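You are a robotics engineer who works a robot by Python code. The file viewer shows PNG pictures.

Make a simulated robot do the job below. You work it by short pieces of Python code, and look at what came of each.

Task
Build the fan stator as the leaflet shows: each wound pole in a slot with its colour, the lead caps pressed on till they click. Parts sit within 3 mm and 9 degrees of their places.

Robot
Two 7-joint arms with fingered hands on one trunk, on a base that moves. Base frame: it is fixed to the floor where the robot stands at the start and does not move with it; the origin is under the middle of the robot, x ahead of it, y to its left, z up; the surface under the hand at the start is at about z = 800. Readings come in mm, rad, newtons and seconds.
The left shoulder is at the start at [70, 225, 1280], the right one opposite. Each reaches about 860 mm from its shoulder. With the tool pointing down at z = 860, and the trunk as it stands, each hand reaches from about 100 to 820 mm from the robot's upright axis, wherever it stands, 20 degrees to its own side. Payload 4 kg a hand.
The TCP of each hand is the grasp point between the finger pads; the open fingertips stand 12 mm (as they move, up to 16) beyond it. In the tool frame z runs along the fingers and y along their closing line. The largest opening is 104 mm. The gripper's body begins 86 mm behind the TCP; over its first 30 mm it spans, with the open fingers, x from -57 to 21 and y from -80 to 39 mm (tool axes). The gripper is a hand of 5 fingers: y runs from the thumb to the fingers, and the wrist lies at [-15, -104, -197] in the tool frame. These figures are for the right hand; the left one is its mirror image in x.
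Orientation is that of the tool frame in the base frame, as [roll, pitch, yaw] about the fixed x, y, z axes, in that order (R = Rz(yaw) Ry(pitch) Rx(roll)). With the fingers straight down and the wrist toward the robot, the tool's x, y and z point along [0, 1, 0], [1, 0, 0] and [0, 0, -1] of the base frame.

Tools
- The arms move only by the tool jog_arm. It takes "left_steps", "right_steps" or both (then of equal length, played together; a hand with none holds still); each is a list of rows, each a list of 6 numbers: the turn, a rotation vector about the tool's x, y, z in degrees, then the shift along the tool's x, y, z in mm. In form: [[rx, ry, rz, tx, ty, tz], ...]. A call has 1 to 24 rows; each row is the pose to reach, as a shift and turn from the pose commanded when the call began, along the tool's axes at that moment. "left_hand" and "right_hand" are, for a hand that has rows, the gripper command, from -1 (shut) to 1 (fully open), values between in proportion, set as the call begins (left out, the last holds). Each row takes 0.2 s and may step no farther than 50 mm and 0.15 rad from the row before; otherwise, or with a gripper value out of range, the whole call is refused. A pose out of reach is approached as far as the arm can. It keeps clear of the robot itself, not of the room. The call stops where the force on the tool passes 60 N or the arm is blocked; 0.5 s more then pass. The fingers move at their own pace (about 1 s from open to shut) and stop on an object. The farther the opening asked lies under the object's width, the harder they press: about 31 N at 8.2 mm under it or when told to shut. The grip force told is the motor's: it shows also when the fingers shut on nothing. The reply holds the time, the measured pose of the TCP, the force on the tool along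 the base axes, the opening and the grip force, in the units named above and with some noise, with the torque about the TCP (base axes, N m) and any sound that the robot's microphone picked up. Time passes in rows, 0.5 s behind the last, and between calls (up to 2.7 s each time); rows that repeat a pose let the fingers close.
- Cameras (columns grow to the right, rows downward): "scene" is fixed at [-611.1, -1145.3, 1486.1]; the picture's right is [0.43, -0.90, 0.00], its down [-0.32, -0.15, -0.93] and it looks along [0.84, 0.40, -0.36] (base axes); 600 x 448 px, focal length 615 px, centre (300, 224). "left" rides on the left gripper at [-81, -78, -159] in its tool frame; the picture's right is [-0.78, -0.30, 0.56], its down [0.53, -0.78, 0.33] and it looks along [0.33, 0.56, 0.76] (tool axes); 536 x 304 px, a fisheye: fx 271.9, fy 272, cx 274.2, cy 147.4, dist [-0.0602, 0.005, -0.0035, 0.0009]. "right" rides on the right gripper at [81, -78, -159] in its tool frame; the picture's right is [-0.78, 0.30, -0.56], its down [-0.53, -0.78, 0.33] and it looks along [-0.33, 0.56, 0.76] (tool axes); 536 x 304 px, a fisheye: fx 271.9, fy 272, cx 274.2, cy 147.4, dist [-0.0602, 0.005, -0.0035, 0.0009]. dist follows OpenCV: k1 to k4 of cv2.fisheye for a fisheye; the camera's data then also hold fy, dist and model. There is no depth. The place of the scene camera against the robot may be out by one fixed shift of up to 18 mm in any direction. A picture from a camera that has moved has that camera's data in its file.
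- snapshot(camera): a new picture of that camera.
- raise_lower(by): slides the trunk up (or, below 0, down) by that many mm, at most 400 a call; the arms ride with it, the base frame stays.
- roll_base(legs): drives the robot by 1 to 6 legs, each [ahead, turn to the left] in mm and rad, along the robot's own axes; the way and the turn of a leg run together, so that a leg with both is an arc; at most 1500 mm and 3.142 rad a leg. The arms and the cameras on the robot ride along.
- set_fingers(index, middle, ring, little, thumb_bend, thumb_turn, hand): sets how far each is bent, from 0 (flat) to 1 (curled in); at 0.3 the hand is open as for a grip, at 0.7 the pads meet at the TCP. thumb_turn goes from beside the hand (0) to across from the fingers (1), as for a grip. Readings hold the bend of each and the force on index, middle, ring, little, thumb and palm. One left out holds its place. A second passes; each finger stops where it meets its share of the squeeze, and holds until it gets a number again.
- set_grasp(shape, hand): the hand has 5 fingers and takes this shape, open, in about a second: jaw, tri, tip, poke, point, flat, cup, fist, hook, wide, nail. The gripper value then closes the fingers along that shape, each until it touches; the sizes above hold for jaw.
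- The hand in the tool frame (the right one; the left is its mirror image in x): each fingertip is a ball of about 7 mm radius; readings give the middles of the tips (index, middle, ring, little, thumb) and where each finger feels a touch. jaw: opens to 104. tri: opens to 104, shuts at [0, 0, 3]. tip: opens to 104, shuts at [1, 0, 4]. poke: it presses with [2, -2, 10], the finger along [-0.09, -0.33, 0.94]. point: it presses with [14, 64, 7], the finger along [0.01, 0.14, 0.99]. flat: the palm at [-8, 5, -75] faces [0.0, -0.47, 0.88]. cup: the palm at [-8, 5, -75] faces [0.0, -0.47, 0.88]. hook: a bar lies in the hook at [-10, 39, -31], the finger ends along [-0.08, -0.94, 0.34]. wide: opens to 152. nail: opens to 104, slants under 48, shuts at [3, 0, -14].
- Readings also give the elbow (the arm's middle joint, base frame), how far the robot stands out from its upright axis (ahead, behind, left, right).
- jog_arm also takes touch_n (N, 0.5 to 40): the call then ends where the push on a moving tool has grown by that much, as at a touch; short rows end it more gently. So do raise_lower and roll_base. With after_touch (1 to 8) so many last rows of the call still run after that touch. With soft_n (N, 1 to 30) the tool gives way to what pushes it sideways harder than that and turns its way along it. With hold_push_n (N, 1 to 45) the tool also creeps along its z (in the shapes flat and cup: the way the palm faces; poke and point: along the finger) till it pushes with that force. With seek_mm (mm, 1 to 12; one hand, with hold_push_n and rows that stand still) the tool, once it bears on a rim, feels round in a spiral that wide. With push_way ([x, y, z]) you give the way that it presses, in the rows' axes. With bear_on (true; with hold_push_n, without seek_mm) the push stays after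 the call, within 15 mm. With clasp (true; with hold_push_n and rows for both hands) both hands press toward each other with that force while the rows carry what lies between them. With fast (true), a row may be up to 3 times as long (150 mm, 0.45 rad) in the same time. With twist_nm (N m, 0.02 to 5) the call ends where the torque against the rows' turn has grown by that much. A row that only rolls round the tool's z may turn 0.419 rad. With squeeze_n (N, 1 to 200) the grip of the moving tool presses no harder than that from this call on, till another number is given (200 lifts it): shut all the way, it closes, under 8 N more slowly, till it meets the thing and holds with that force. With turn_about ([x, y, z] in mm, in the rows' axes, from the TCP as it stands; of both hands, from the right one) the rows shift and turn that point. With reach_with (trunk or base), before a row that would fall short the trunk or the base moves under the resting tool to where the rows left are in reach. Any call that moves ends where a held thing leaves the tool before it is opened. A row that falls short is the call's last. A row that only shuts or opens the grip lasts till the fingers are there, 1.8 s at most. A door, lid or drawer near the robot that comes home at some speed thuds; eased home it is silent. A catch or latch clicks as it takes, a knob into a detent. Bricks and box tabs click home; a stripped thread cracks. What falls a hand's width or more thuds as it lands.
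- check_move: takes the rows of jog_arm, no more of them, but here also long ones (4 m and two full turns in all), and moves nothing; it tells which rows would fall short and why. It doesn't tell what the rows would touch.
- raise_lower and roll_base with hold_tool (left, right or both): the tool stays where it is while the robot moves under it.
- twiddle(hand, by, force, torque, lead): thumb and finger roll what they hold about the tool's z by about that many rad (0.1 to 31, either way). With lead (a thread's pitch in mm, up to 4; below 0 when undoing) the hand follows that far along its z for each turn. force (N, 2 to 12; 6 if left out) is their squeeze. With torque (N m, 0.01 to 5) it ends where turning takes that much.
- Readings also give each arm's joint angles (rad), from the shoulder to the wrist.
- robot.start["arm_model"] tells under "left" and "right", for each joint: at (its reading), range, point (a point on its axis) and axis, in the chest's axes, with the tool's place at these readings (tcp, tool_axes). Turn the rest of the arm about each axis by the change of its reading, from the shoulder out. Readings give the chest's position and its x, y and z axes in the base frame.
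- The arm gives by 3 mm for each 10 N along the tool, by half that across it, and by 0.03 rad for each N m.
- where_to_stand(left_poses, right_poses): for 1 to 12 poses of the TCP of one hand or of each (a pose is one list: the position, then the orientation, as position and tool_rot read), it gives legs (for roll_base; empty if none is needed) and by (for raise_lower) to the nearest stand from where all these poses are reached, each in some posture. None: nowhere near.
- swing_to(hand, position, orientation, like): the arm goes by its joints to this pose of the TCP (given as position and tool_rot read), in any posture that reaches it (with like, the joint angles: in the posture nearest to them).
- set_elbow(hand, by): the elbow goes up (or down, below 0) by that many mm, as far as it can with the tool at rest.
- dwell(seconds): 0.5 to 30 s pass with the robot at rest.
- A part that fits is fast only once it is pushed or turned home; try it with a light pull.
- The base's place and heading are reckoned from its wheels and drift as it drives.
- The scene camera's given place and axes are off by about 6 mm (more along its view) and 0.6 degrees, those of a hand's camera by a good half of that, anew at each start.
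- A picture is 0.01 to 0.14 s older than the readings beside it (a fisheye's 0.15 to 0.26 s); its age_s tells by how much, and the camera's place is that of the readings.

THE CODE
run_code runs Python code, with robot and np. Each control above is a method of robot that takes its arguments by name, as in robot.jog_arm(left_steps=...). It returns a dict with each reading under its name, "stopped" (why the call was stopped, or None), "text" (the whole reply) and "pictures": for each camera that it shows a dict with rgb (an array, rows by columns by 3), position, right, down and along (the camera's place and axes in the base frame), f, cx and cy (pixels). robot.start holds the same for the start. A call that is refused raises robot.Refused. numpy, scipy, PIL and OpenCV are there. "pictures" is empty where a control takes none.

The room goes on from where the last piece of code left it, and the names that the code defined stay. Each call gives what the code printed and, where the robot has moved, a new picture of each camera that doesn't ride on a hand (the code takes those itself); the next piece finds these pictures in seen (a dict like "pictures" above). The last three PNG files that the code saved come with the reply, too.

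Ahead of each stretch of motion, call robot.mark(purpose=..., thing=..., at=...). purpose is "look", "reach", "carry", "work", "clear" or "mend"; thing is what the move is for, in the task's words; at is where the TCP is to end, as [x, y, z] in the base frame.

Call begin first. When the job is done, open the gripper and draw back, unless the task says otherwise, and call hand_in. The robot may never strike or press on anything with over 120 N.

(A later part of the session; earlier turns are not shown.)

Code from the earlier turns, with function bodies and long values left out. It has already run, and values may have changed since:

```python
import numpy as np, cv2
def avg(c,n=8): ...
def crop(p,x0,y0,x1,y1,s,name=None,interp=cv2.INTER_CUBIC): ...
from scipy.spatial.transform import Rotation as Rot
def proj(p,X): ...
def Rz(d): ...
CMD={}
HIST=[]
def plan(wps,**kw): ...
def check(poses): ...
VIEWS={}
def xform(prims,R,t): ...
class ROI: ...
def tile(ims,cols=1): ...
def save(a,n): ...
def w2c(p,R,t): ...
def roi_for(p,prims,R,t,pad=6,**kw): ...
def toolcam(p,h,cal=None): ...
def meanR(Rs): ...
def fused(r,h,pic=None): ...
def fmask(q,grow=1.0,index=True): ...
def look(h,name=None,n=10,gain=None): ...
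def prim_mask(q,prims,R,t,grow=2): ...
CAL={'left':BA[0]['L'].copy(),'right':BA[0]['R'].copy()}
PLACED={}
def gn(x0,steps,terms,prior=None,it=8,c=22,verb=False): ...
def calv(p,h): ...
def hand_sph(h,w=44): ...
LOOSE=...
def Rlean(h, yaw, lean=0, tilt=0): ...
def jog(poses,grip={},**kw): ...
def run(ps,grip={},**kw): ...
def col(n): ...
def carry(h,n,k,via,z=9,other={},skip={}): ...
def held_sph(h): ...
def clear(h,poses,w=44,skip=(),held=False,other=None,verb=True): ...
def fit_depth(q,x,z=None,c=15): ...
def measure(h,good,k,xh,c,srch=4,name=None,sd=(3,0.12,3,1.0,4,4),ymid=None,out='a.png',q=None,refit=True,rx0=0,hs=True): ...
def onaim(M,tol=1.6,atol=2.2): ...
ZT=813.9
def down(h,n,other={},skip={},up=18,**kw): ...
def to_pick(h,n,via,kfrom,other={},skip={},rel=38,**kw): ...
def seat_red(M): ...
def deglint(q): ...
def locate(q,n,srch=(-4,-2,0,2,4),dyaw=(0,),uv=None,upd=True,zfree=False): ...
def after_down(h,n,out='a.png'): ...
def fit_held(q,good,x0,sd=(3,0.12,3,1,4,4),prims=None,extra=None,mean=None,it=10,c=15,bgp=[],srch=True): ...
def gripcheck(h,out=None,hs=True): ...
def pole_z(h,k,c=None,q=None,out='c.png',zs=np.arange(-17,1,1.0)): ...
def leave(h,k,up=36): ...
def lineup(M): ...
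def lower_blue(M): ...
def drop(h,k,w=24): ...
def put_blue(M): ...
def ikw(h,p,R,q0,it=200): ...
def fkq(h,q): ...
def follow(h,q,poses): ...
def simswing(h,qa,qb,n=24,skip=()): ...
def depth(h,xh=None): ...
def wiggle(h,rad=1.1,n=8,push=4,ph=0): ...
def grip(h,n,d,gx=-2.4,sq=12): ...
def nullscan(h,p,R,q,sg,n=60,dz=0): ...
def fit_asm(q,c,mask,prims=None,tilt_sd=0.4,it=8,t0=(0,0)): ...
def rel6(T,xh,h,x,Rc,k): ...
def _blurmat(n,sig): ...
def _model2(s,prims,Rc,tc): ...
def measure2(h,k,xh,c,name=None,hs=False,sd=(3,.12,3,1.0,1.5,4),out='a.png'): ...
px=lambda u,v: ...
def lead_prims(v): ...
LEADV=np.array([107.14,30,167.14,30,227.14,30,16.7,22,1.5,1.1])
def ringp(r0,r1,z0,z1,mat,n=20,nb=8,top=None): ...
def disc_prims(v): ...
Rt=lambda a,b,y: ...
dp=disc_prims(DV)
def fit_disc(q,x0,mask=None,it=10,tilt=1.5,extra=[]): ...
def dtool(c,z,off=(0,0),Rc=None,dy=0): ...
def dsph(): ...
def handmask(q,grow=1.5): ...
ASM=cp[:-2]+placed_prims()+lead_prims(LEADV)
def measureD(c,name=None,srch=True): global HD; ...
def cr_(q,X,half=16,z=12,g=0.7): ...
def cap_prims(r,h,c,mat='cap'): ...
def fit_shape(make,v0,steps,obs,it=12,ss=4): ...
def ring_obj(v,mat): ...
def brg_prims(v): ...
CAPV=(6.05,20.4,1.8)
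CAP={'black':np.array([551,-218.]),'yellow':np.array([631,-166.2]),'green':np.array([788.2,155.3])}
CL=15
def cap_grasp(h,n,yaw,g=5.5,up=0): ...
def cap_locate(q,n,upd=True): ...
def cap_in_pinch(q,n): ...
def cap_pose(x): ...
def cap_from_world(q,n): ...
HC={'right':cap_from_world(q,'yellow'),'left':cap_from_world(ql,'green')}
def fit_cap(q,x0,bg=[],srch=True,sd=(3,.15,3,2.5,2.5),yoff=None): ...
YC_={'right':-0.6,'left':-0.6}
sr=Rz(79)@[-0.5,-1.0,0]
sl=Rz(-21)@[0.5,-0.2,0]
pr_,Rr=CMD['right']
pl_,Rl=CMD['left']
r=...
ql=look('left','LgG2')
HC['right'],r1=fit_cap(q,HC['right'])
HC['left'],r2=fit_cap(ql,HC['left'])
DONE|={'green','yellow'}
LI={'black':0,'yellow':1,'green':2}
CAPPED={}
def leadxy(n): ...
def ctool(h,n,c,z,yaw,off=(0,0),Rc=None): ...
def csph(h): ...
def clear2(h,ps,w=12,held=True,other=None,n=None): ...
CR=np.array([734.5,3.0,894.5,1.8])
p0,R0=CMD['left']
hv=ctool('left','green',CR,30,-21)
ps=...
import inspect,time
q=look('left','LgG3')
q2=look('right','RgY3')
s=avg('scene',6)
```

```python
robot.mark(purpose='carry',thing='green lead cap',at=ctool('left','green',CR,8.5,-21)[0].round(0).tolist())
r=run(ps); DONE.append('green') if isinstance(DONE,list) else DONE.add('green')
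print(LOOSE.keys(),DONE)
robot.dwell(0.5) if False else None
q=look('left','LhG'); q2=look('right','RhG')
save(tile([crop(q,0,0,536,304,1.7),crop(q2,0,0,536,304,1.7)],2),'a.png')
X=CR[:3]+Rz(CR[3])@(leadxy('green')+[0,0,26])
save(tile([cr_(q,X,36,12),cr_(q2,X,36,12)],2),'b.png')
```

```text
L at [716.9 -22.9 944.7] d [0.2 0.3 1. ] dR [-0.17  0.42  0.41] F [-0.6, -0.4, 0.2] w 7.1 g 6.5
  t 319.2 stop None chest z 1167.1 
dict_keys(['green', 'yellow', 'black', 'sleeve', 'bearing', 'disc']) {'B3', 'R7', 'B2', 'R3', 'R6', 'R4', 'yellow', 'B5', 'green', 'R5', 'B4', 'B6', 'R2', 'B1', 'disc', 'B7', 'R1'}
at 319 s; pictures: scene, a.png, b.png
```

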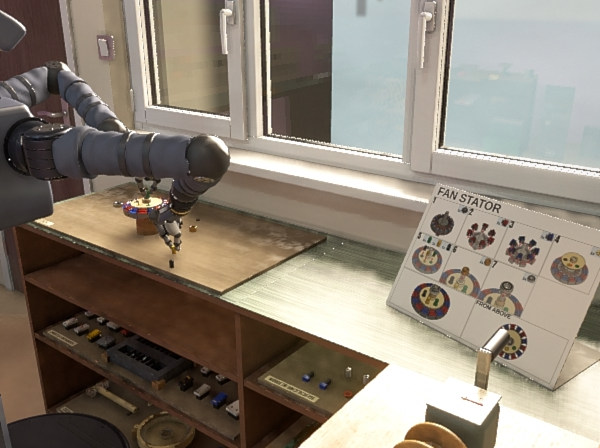

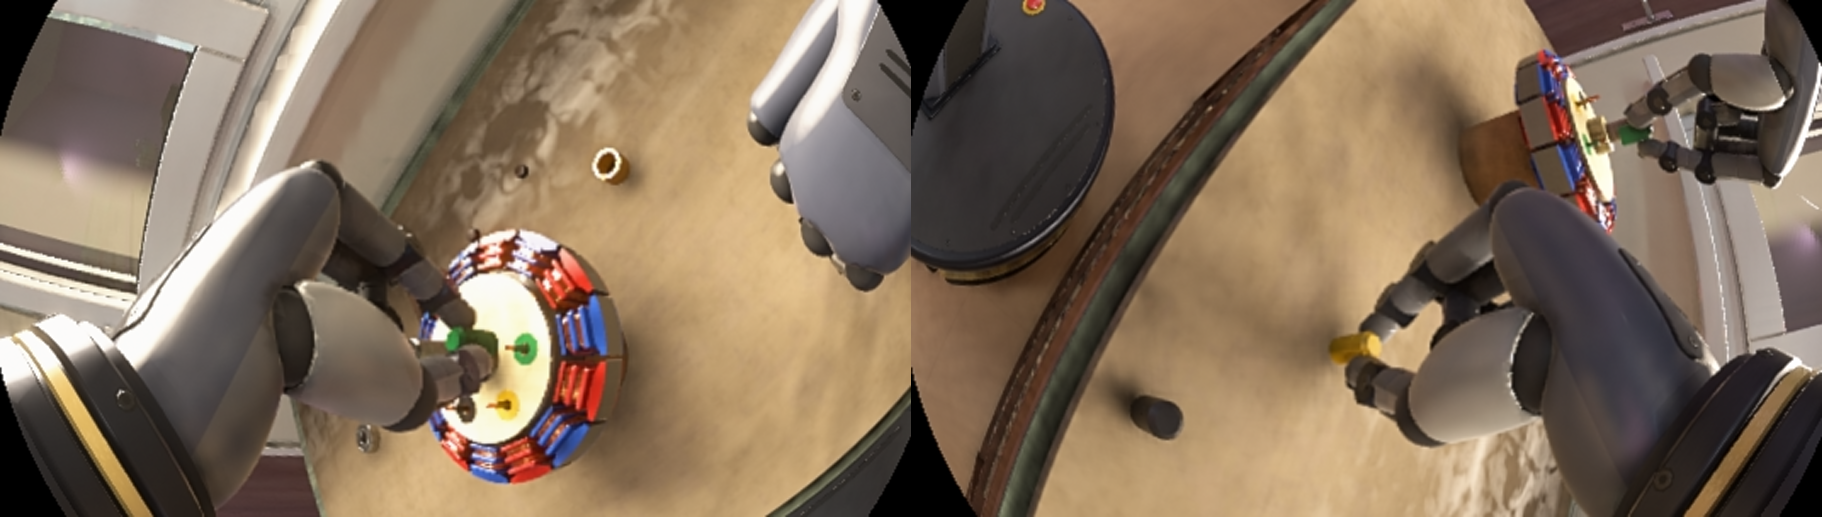

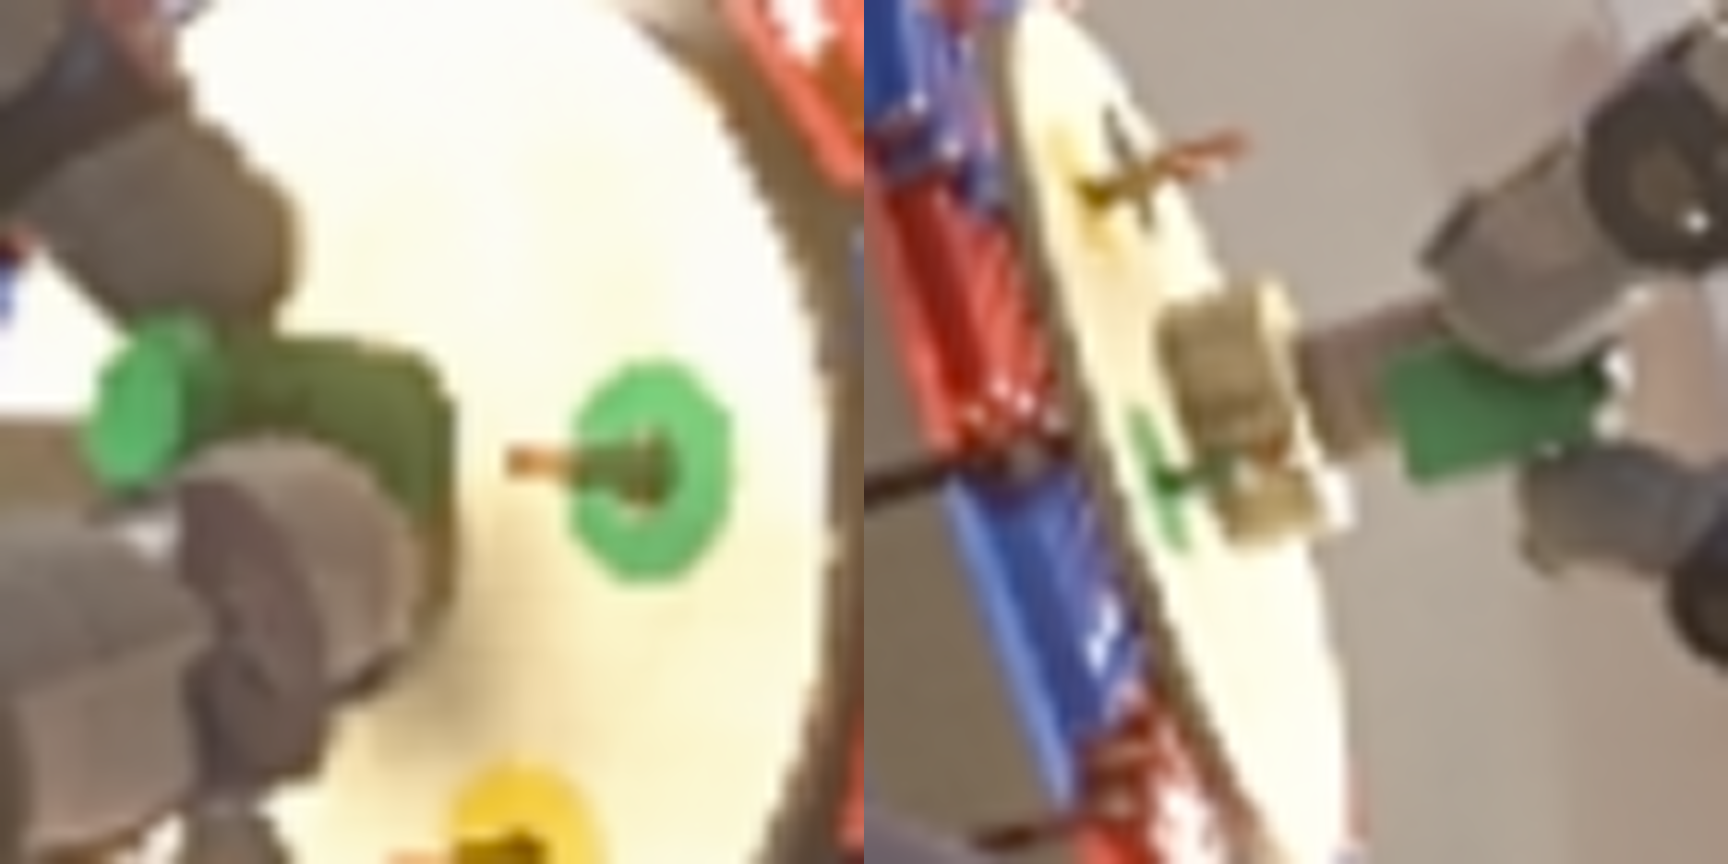

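```python
r=q['r']; print({k:r[k] for k in r if k.startswith('left') and ('finger' in k or 'width' in k or 'grip' in k or 'touch' in k)})
r2=robot.snapshot(camera='left'); print([k for k in r2.keys()])
for hh in HIST[-6:]:
    rr=hh[-1]; print(hh[0],rr['time'],rr[hh[0]+'_width'],rr[hh[0]+'_grip_force'],rr[hh[0]+'_finger forces'],rr[hh[0]+'_fingertips'][0],rr[hh[0]+'_fingertips'][4])
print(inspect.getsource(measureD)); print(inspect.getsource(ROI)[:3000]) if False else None
x,roi=fit_cap(q,HC['left'])
save(tile([cr_(VIEWS['LgG3'],VIEWS['LgG3']['T'][0],24,16),cr_(q,q['T'][0],24,16)],2),'a.png')
```

```text
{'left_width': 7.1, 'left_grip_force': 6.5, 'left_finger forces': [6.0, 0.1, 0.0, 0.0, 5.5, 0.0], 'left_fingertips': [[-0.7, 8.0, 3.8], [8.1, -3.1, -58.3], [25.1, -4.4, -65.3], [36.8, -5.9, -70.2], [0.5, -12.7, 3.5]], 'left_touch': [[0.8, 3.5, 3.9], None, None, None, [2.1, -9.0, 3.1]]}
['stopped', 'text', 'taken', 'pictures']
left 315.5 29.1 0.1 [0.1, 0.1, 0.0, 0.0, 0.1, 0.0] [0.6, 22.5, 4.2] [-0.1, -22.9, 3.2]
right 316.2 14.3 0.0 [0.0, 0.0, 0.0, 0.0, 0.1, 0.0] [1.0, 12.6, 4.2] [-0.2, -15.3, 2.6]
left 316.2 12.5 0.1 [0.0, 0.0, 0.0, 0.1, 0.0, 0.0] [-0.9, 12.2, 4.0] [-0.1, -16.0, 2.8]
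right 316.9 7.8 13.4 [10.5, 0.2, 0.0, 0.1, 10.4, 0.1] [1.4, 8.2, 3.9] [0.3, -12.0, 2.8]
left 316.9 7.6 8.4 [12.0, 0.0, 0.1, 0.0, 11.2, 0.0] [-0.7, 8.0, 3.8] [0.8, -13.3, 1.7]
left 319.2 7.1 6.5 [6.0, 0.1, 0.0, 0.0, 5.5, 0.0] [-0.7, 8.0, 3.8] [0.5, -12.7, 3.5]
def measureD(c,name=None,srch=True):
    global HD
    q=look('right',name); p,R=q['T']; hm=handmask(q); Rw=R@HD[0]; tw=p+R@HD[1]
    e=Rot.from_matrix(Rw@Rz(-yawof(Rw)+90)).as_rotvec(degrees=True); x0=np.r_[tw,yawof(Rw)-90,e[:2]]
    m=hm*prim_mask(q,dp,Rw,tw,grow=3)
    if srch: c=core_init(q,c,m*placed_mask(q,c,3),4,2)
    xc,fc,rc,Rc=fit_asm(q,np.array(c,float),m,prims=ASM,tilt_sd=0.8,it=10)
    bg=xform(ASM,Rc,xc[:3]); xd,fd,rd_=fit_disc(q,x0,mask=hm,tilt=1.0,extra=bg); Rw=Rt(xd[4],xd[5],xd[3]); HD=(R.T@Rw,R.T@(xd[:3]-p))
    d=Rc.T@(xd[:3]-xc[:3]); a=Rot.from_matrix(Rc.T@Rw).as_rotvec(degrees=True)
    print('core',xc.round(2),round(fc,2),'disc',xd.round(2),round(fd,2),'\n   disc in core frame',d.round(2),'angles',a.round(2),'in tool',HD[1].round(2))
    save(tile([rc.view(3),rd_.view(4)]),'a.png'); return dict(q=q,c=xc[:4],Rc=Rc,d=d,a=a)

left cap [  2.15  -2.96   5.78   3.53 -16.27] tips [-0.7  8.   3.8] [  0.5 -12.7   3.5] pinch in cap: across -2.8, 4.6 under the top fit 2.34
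at 319 s; pictures: a.png
```

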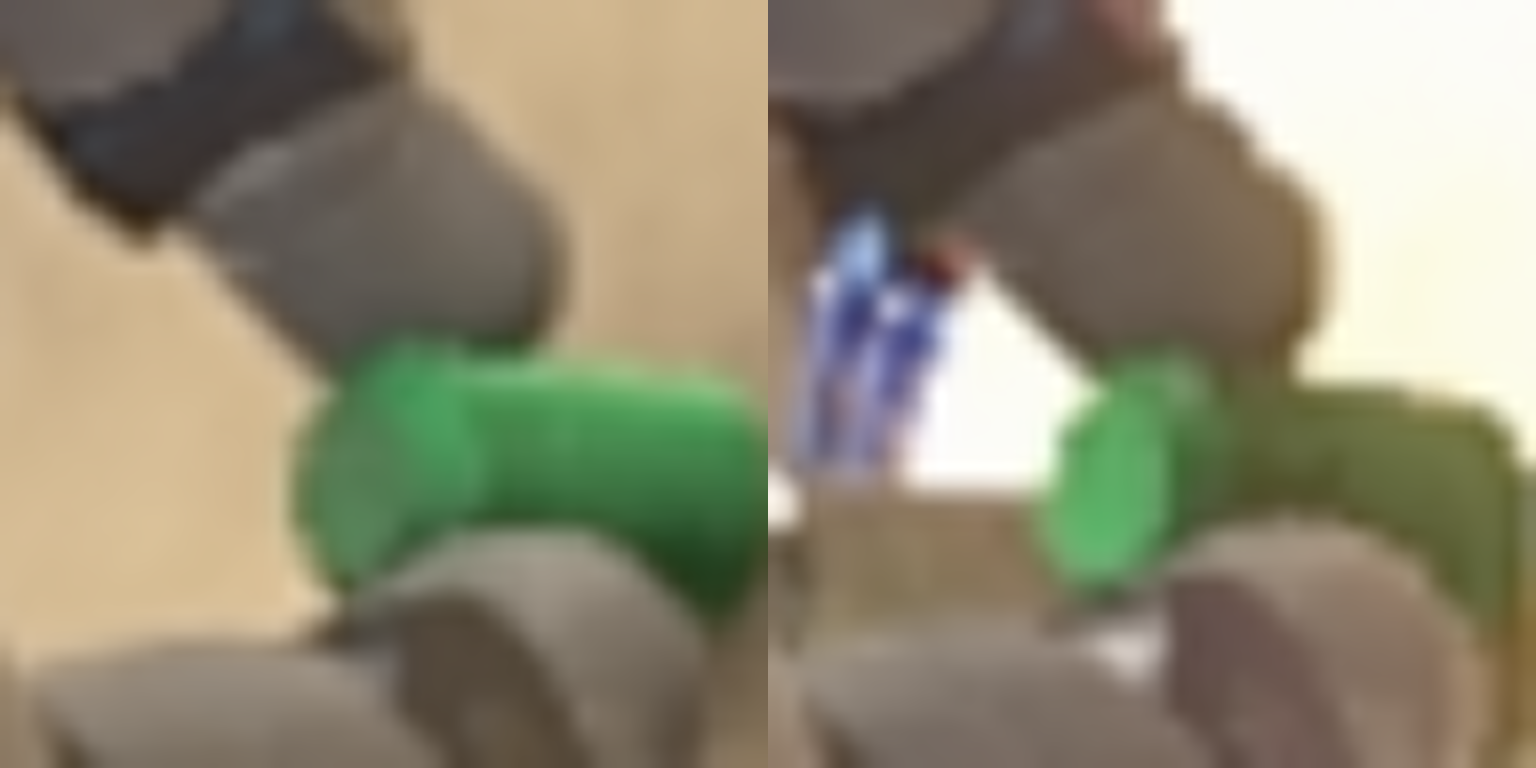

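```python
DZ,DYAW=5.5,1.5
ASM2=ASM+xform(dp,Rz(DYAW),np.array([0,0,DZ]))
print(len(ASM),len(dp),[ (p[3][:,2].min().round(1),p[3][:,2].max().round(1),np.hypot(p[3][:,0],p[3][:,1]).max().round(1)) for p in dp])
def othermask(q,h,w=7,grow=2,tips=None):
    # mask hand h (seen from another camera)
    p,R=CMD[h]; S=hand_sph(h,w); m=np.ones(q['rgb'].shape[:2],np.uint8)
    ch=[(0,1),(1,2),(2,3),(3,4),(15,16),(16,17),(17,18),(5,6),(7,8),(9,10),(18,19),(4,19),(19,20)]
    for i,j in ch:
        for s in np.linspace(0,1,8):
            a=S[i]+(S[j]-S[i])*s; c=p+R@a[:3]; d=c-q['position']
            if d@q['along']<20: continue
            uv=proj(q,c); rr=(a[3]+grow)*272/np.linalg.norm(d); cv2.circle(m,(int(uv[0]*16),int(uv[1]*16)),int(rr*16),0,-1,cv2.LINE_8,4)
    return m
pL,RL=q['T']; Rh,th=cap_pose(x); Rw,tw=RL@Rh,pL+RL@th; CP=cap_prims(*CAPV)
mL=handmask(q)*prim_mask(q,CP,Rw,tw,3); mR=handmask(q2)*othermask(q2,'left')*prim_mask(q2,CP,Rw,tw,4)
t0=time.time()
xl,fl,rl,Rcl=fit_asm(q,np.array(CR,float),mL,prims=ASM2,tilt_sd=0.8,it=10); xr,fr,rr,Rcr=fit_asm(q2,np.array(CR,float),mR,prims=ASM2,tilt_sd=0.8,it=10)
print(xl.round(2),fl,xr.round(2),fr,time.time()-t0)
print('cap in core (left only)',(Rcl.T@(tw-xl[:3])-leadxy('green')).round(2),Rcl.T@Rw[:,2])
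save(tile([rl.view(4),rr.view(4)]),'a.png')
```

```text
246 39 [(np.float64(0.0), np.float64(2.6), np.float64(45.8)), (np.float64(0.0), np.float64(2.6), np.float64(45.8)), (np.float64(0.0), np.float64(2.6), np.float64(45.8)), (np.float64(0.0), np.float64(2.6), np.float64(45.8)), (np.float64(0.0), np.float64(2.6), np.float64(45.8)), (np.float64(0.0), np.float64(2.6), np.float64(45.8)), (np.float64(0.0), np.float64(2.6), np.float64(45.8)), (np.float64(0.0), np.float64(2.6), np.float64(45.8)), (np.float64(0.0), np.float64(2.6), np.float64(45.8)), (np.float64(0.0), np.float64(2.6), np.float64(45.8)), (np.float64(0.0), np.float64(2.6), np.float64(45.8)), (np.float64(0.0), np.float64(2.6), np.float64(45.8)), (np.float64(2.6), np.float64(15.5), np.float64(13.0)), (np.float64(2.6), np.float64(15.5), np.float64(13.0)), (np.float64(2.6), np.float64(15.5), np.float64(13.0)), (np.float64(2.6), np.float64(15.5), np.float64(13.0)), (np.float64(2.6), np.float64(15.5), np.float64(13.0)), (np.float64(2.6), np.float64(15.5), np.float64(13.0)), (np.float64(2.6), np.float64(15.5), np.float64(13.0)), (np.float64(2.6), np.float64(15.5), np.float64(13.0)), (np.float64(2.6), np.float64(15.5), np.float64(13.0)), (np.float64(2.6), np.float64(15.5), np.float64(13.0)), (np.float64(2.6), np.float64(15.5), np.float64(13.0)), (np.float64(2.6), np.float64(15.5), np.float64(13.0)), (np.float64(2.6), np.float64(15.5), np.float64(13.0)), (np.float64(2.6), np.float64(15.5), np.float64(13.0)), (np.float64(2.6), np.float64(15.5), np.float64(13.0)), (np.float64(2.6), np.float64(15.5), np.float64(13.0)), (np.float64(2.6), np.float64(15.5), np.float64(13.0)), (np.float64(2.6), np.float64(15.5), np.float64(13.0)), (np.float64(2.6), np.float64(15.5), np.float64(13.0)), (np.float64(2.6), np.float64(15.5), np.float64(13.0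)), (np.float64(2.6), np.float64(2.7), np.float64(7.5)), (np.float64(2.6), np.float64(2.8), np.float64(38.0)), (np.float64(2.6), np.float64(2.8), np.float64(32.6)), (np.float64(2.6), np.float64(2.8), np.float64(37.9)), (np.float64(2.6), np.float64(2.8), np.float64(32.6)), (np.float64(2.6), np.float64(2.8), np.float64(37.9)), (np.float64(2.6), np.float64(2.8), np.float64(32.6))]
[732.97   3.43 893.5    1.58  -0.16  -0.72] 1.3134902841329548 [734.65   2.81 897.06   1.67  -0.21  -0.23] 1.218576998925233 15.865919589996338
cap in core (left only) [ 1.99  0.46 31.03] [ 0.05510238 -0.00745756  0.99845286]
at 319 s; pictures: a.png
```

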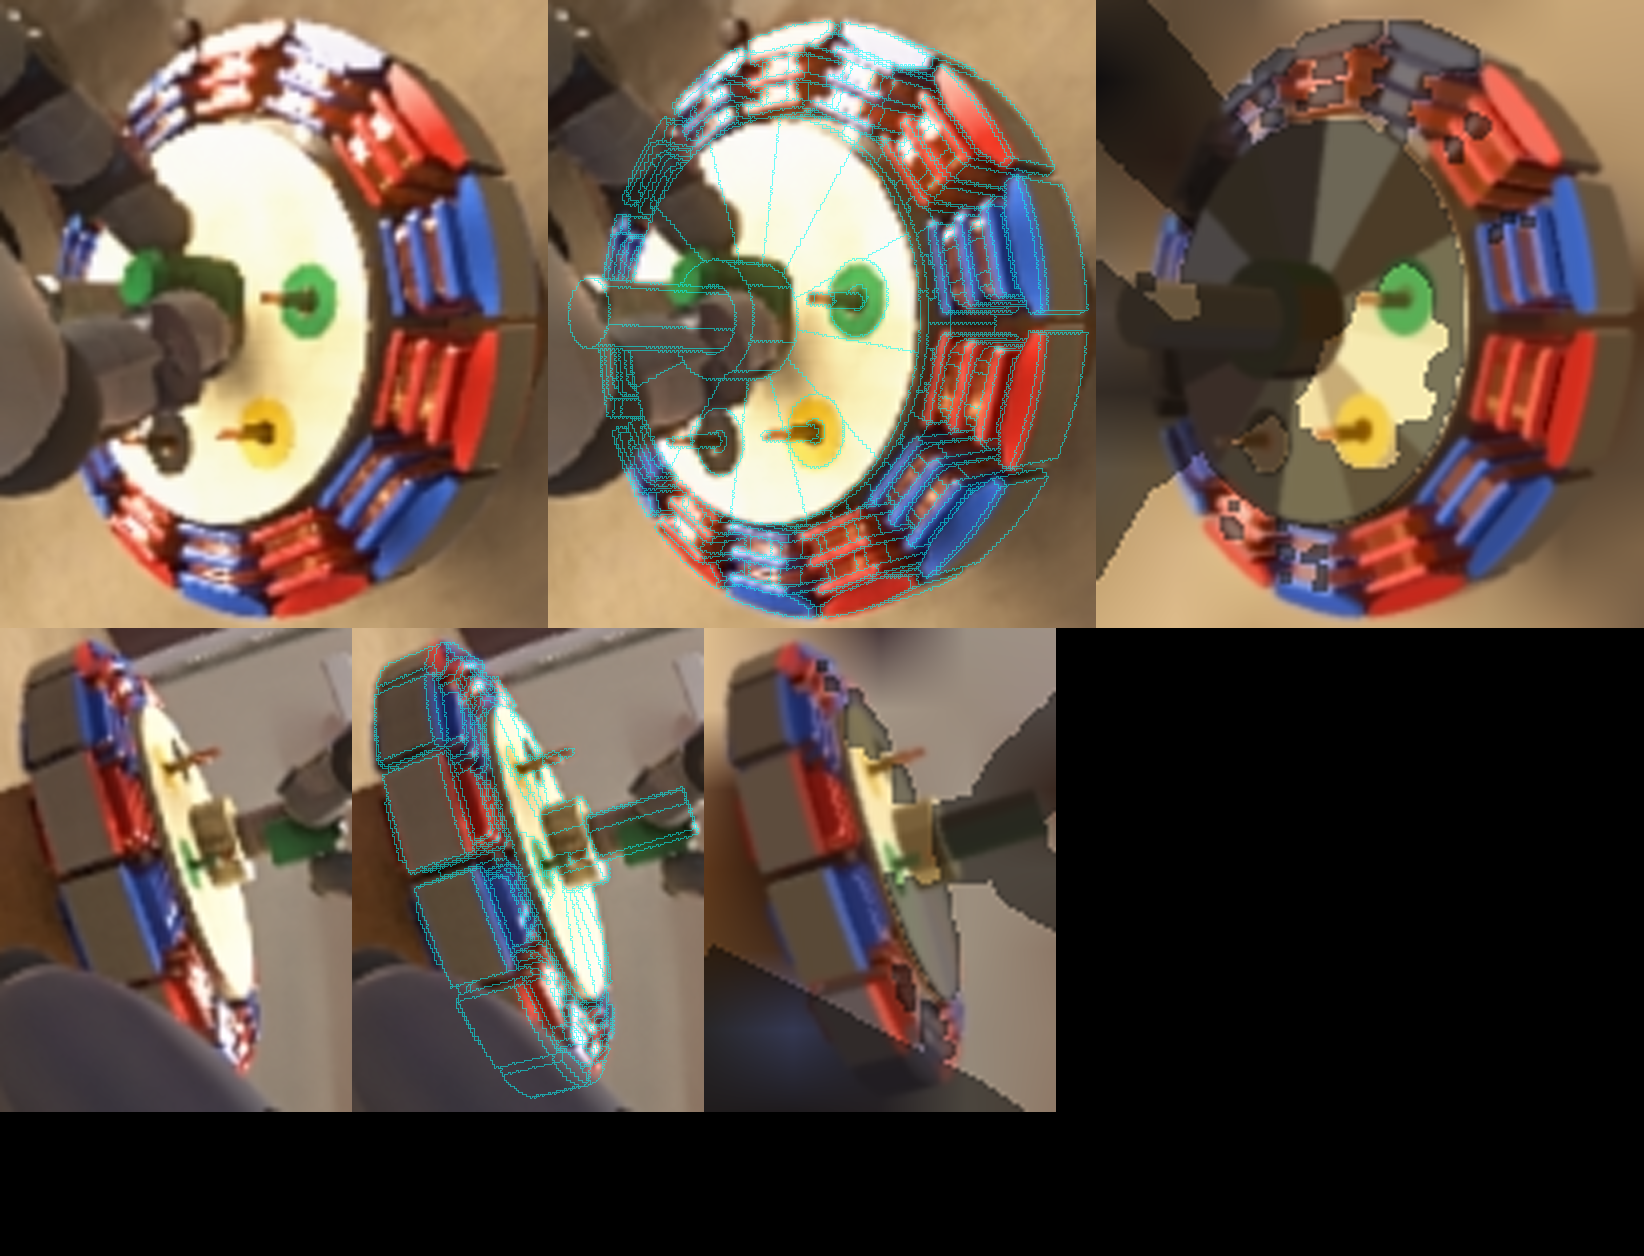

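```python
NEAR=[p for p in ASM2 if p[3][:,2].max()>7.9 and np.hypot(p[3][:,0],p[3][:,1]).max()<47 and np.hypot(p[3][:,0],p[3][:,1]).min()<35]
print(len(NEAR))
def cpose(x): return Rot.from_rotvec(np.radians([x[3],x[4],0])).as_matrix(),np.array(x[:3])
def greenish(q,n):
    a=np.clip(q['rgb'],1,255); 
    if n=='green': return (a[...,1]>1.12*a[...,0])
    if n=='yellow': return (a[...,2]<0.45*a[...,0])
    return a.max(2)<70
def joint_cap(views,x0,n,sd=(4,4,4,4,4),it=10):
    terms=[]; rois=[]
    for (q,Rc,tc,m) in views:
        R,t=cpose(x0); roi=roi_for(q,CP,Rc@R,tc+Rc@t,pad=5,mask=np.maximum(m,greenish(q,n).astype(np.uint8)) if n!='black' else m,ss=4,bg=12); rois.append(roi)
        terms.append((roi,(lambda q,Rc,tc:lambda x:(xform(CP,*cpose(x))+NEAR,*w2c(q,Rc,tc)))(q,Rc,tc),range(5)))
    x,f,C=gn(x0,[.25,.25,.3,1,1],terms,prior=lambda x:4*(x-x0)/np.array(sd),it=it,c=15)
    print('cap bottom from lead',(x[:3]-leadxy(n)).round(2),'tilt',x[3:].round(2),'sd',np.sqrt(np.diag(C)).round(2),'fit',round(f/sum(r.m.sum() for r in rois),2)); return x,rois
ax=Rcl.T@Rw[:,2]; x0=np.r_[Rcl.T@(tw-xl[:3]),np.degrees([-ax[1],ax[0]])]
V=[(q,Rcl,xl[:3],fmask(q,0.3)),(q2,Rcr,xr[:3],othermask(q2,'left',grow=0.5))]
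xc,rois=joint_cap(V,x0,'green')
save(tile([r_.view(11) for r_ in rois]),'a.png')
```

```text
46
cap bottom from lead [ 0.92 -0.27 32.37] tilt [0.91 3.22] sd [0.09 0.06 0.09 0.25 0.3 ] fit 1.29
at 319 s; pictures: a.png
```

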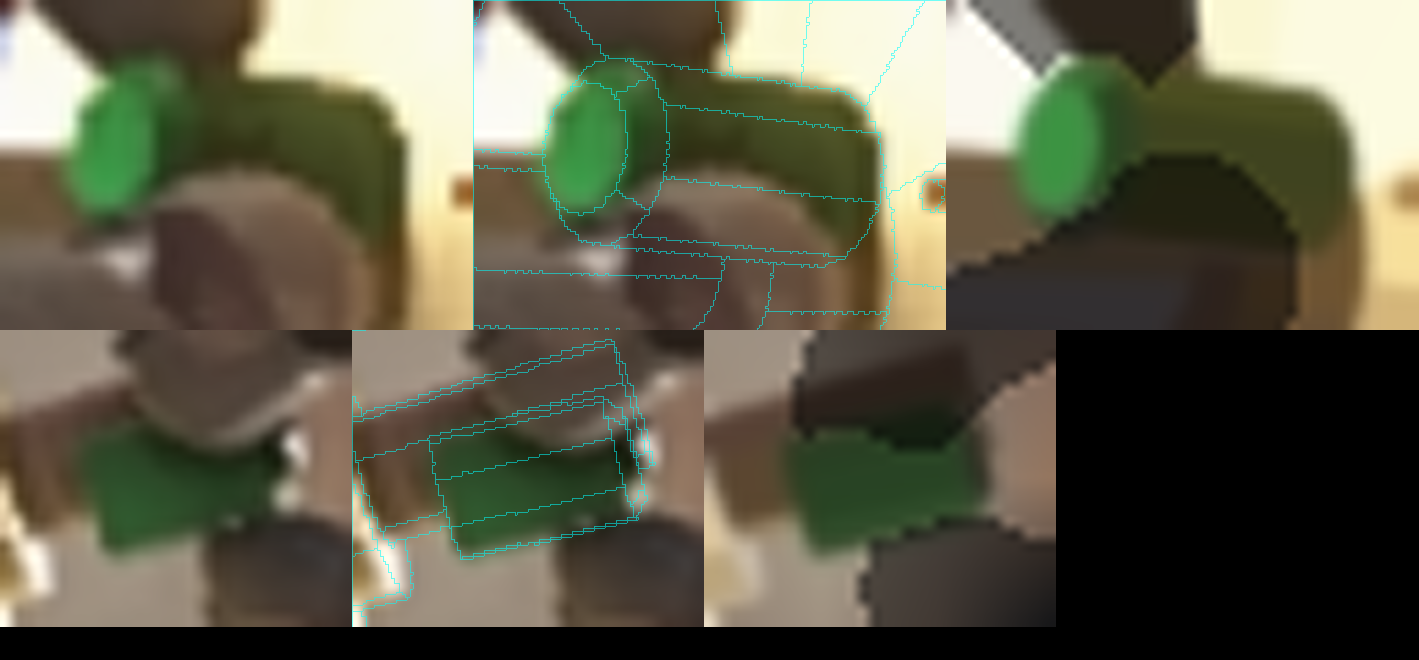

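```python
def hc_from(q,Rc,tc,x):
    p,R=q['T']; Rk,tk=cpose(x); ax=R.T@Rc@Rk[:,2]; v=np.cross([0,0,-1.],ax); v=v/np.linalg.norm(v)*np.degrees(np.arccos(-ax[2]))
    return np.r_[R.T@(tc+Rc@(tk+Rk[:,2]*(CAPV[1]-6))-p),v[:2]]
HC['left']=hc_from(q,Rcl,xl[:3],xc); print(HC['left'].round(2))
Rc_=meanR([Rcl,Rz(xl[3])]); 
cL=xl[:4].copy(); cL[:3]=xl[:3]+Rcl@(leadxy('green')+[0,0,22])-Rc_@(leadxy('green')+[0,0,22])
T=ctool('left','green',cL,23.5,-21,Rc=Rc_); print(T[0]-CMD['left'][0],Rot.from_matrix(T[1]@CMD['left'][1].T).as_rotvec(degrees=True))
ps=plan({'left':[T]}); clear2('left',ps['left']+[ctool('left','green',cL,8.2,-21,Rc=Rc_)],w=7,n='green')
r=run(ps,touch_n=2.0)
def measureC(n,h,xl0,xr0,x0,both=True,show=True):
    o='right' if h=='left' else 'left'; q=look(h,h[0].upper()+'c'+n); V=[]; out=dict(q=q)
    p,R=q['T']; Rh,th=cap_pose(HC[h]); Rw,tw=R@Rh,p+R@th
    m=handmask(q)*prim_mask(q,CP,Rw,tw,3); xa,fa,ra,Ra=fit_asm(q,np.array(xl0[:4],float),m,prims=ASMC(),tilt_sd=0.6,it=8); V.append((q,Ra,xa[:3],fmask(q,0.3))); out.update(xa=xa,Ra=Ra)
    ax=Ra.T@Rw[:,2]; x0=np.r_[Ra.T@(tw-xa[:3]),np.degrees([-ax[1],ax[0]])]; print('own core',xa.round(2),round(fa,2),'cap by stored grip',(x0[:3]-leadxy(n)).round(2),x0[3:].round(1))
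    if both:
        q2=look(o,o[0].upper()+'c'+n); m=handmask(q2)*othermask(q2,h)*prim_mask(q2,CP,Rw,tw,4); xb,fb,rb,Rb=fit_asm(q2,np.array(xr0[:4],float),m,prims=ASMC(),tilt_sd=0.6,it=8)
        V.append((q2,Rb,xb[:3],othermask(q2,h,grow=0.5)*handmask(q2))); out.update(q2=q2,xb=xb,Rb=Rb); print('other core',xb.round(2),round(fb,2))
    x,rois=joint_cap(V,x0,n); out.update(x=x,V=V); out['hc']=hc_from(q,Ra,xa[:3],x); print('in hand',out['hc'].round(2))
    if show:
        save(tile([r_.view(10) for r_ in rois]),'a.png'); save(tile([cr_(v[0],v[2]+v[1]@(leadxy(n)+[0,0,24]),28,14) for v in V],2),'b.png')
    return out
def ASMC():
    a=list(ASM2)
    for k in CAPPED: a+=xform(cap_prims(*CAPV,mat='cap'+k),np.eye(3),leadxy(k)+[0,0,CAPPED[k] if isinstance(CAPPED,dict) else 8.3])
    return a
print(type(CAPPED))
M=measureC('green','left',xl,xr,xc)
```

```text
[  1.36  -3.61   4.16   3.76 -15.85]
[-1.7359002   0.4409351  -8.70862367] [-0.74123292 -2.8787464  -0.28762637]
left {'disc': (-1.2, 3, 24), 'hub': (10.0, 3, 0), 'shaft': (13.4, 3, 8), 'yellow': (18.3, 3, 15)}
L at [716.7 -23.4 937.3] d [ 1.6 -0.9  2.2] dR [-0.18 -0.19 -0.08] F [0.1, -0.1, -0.1] w 7.9 g 5.9
  t 320.2 stop None chest z 1167.6 
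<class 'dict'>
own core [732.49   3.55 894.41   1.71  -0.05  -0.34] 1.32 cap by stored grip [ 0.95 -0.13 22.96] [-0.1 -0.1]
other core [734.74   2.9  897.14   1.83  -0.03  -0.16] 1.27
cap bottom from lead [ 0.85 -0.82 23.36] tilt [-0.32 -1.78] sd [0.09 0.06 0.1  0.24 0.26] fit 1.6
in hand [  0.71  -3.81   3.56   2.14 -15.39]
at 320 s; pictures: scene, a.png, b.png
```

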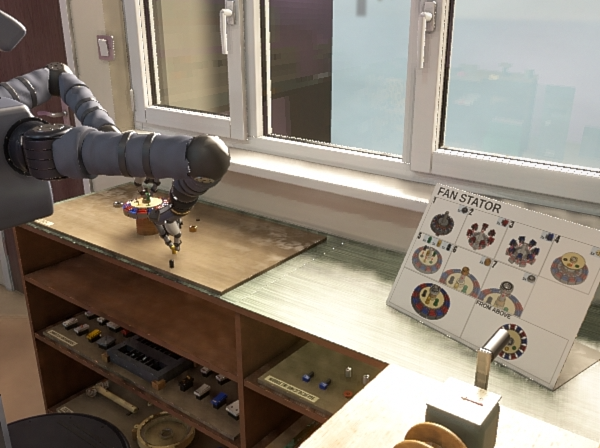

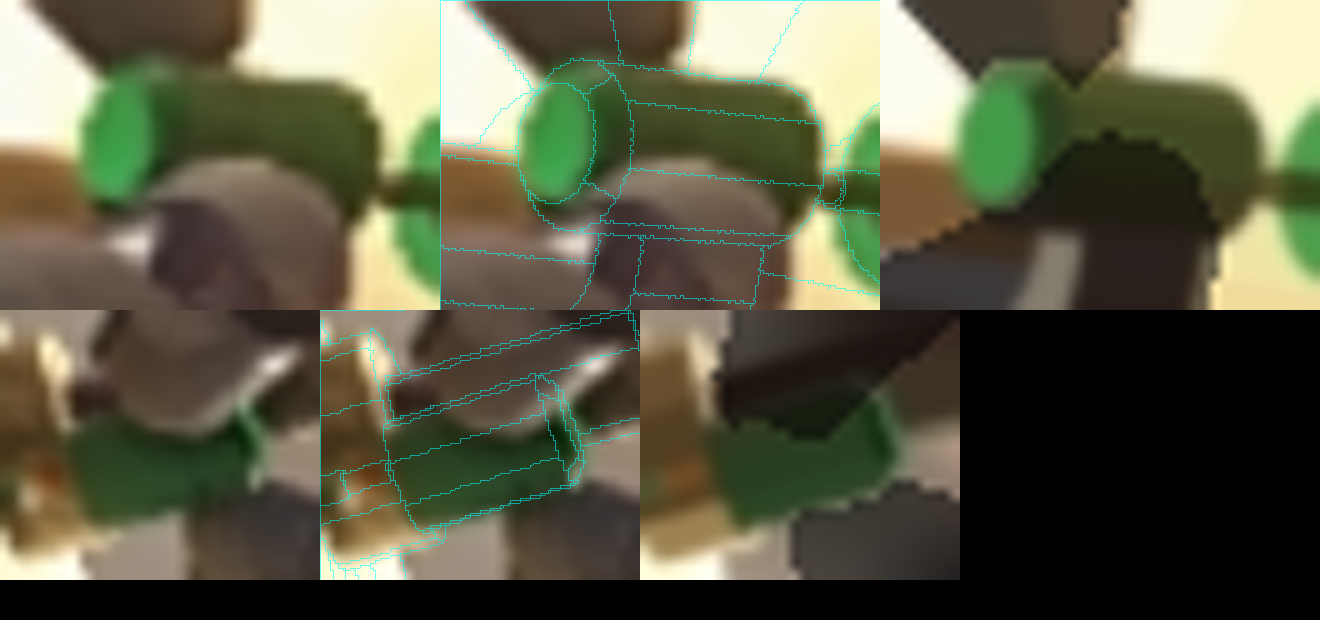

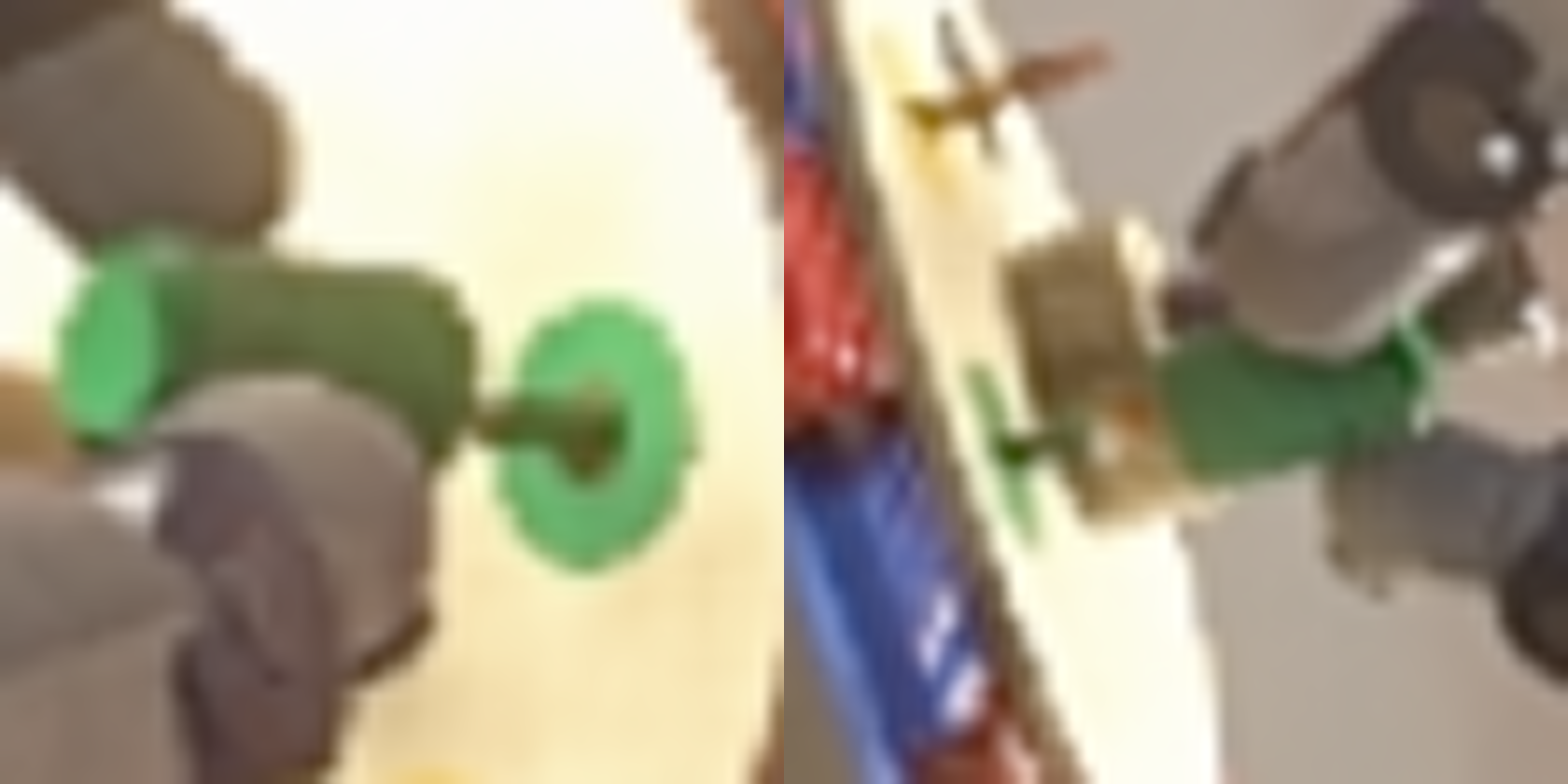

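```python
HC['left']=(HC['left']+M['hc'])/2
def lower(h,off,dzs,touch=2.0,**kw):
    p,R=CMD[h]; ps=[(p+[off[0],off[1],-z],R) for z in dzs]; r=jog({h:ps},touch_n=touch,**kw); print('  went',(CMD[h][0]-p).round(1),r[h+'_finger forces'],r.get(h+'_touch')); return r
r=lower('left',(-0.9,0.7),[0.2,0.6,1.5,2.5,3.5,5,7,9,10.5,12,13,14,14],2.0)
M=measureC('green','left',M['xa'],M['xb'],xc)
```

```text
L at [716.1 -23.8 923.5] d [ 1.4 -2.   2. ] dR [-0.01 -0.07  0.05] F [-1.0, 1.1, 1.4] w 7.0 g 8.7
  t 323.4 stop stopped in row 13 (left hand): the force on the tool changed by as much as was asked; the commanded pose now l chest z 1171.0 
  went [  0.5  -1.3 -12. ] [7.5, 0.0, 0.1, 0.1, 7.3, 0.0] [[-1.4, 4.3, 3.6], None, None, None, [1.5, -6.8, 3.3]]
own core [733.47   3.04 895.07   2.03   0.43  -0.2 ] 1.41 cap by stored grip [ 0.   -0.78 10.4 ] [-0.7 -1.1]
other core [734.89   2.69 896.89   1.77  -0.18  -0.19] 1.37
cap bottom from lead [ 0.28 -0.37 10.34] tilt [-0.54  0.72] sd [0.14 0.11 0.1  0.32 0.37] fit 2.28
in hand [  1.61  -3.17   4.12   4.75 -16.13]
at 323 s; pictures: scene, a.png, b.png
```

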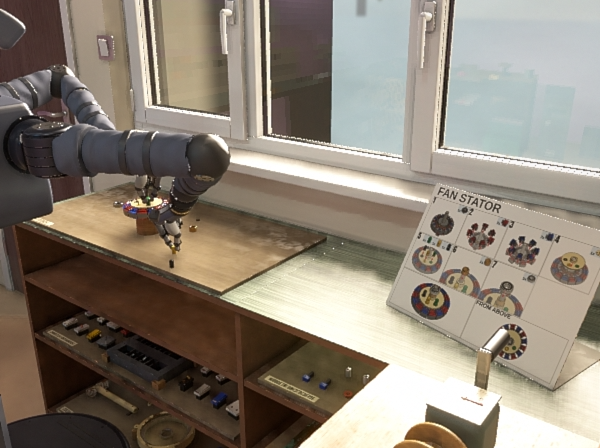

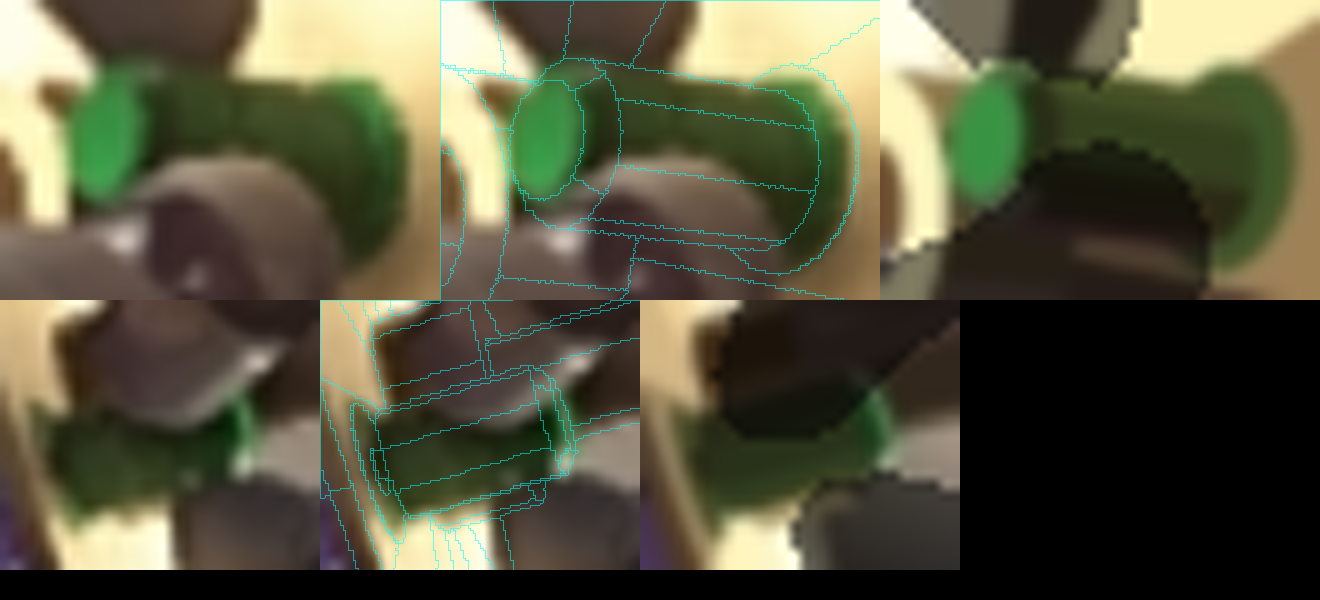

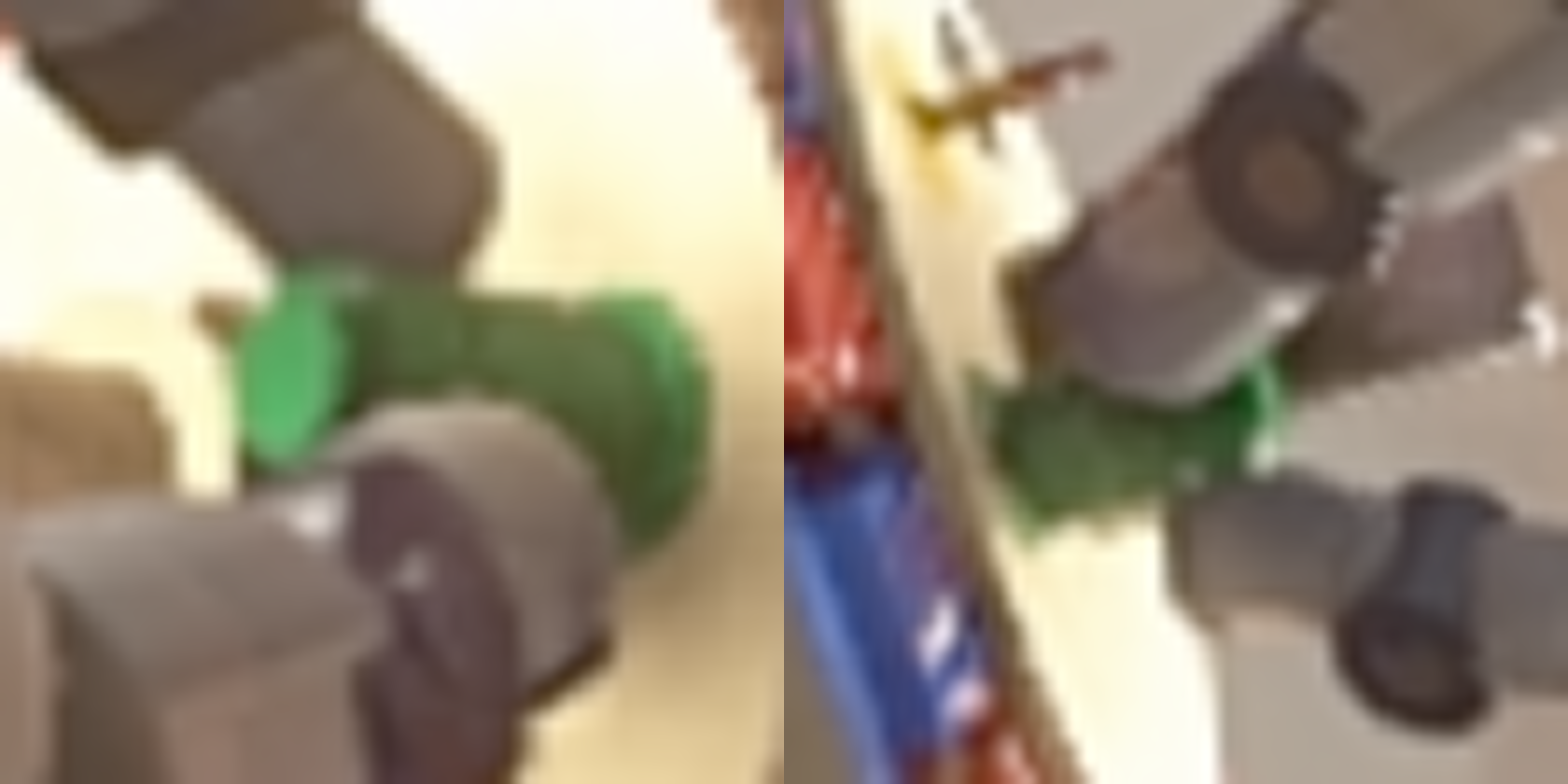

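```python
robot.mark(purpose='work',thing='green lead cap',at=(CMD['left'][0]-[0,0,2.5]).round(0).tolist())
r=lower('left',(0,0),[0.8,1.6,2.4,3.2,4,4.8,5.4,5.4],11); print(r['text'][-500:])
M=measureC('green','left',M['xa'],M['xb'],xc)
```

```text
L at [716.4 -24.6 921.5] d [ 0.4 -1.   3.6] dR [-0.08 -0.09 -0.04] F [-2.0, -0.2, 8.1] w 7.1 g 13.7
  t 325.2 stop None chest z 1172.4 
  went [ 0.   0.  -5.4] [12.4, 0.0, 0.1, 0.1, 14.1, 0.0] [[0.4, 4.4, 3.6], None, None, None, [1.5, -8.0, 2.1]]
11.9, 3.4]]
right_touch: [[2.3, 5.2, 2.7], -, -, -, [1.5, -7.0, 2.3]]
right_joint angles: [1.632, 1.15, -2.168, 2.152, 1.538, -0.442, -0.789]
right_elbow: [387.8, -462.3, 1172.0]
left joints allow a turn about the tool's z of: [4.189, -1.571]
trunk travel left (down, up): [-667.0, 273.0]
robot x, y, heading: [264.9, 86.7, -0.189]
stands out: [497.0, 270.0, 308.0, 595.0]
chest position: [266.1, 88.5, 1172.4]
chest axes: [[0.9827, -0.1854, 0.0008], [0.1854, 0.9827, 0.0001], [-0.0008, 0.0001, 1.0]]
own core [733.09   2.73 893.68   1.9    0.03  -0.47] 1.45 cap by stored grip [ 0.6  -0.8   7.26] [-0.4 -1. ]
other core [735.31   2.63 896.96   1.66  -0.17  -0.54] 1.41
cap bottom from lead [-0.74 -0.58  7.89] tilt [-0.84  6.01] sd [0.11 0.08 0.13 0.32 0.41] fit 3.24
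in hand [  1.63  -3.42   3.47   9.31 -18.64]
at 325 s; pictures: scene, a.png, b.png
```

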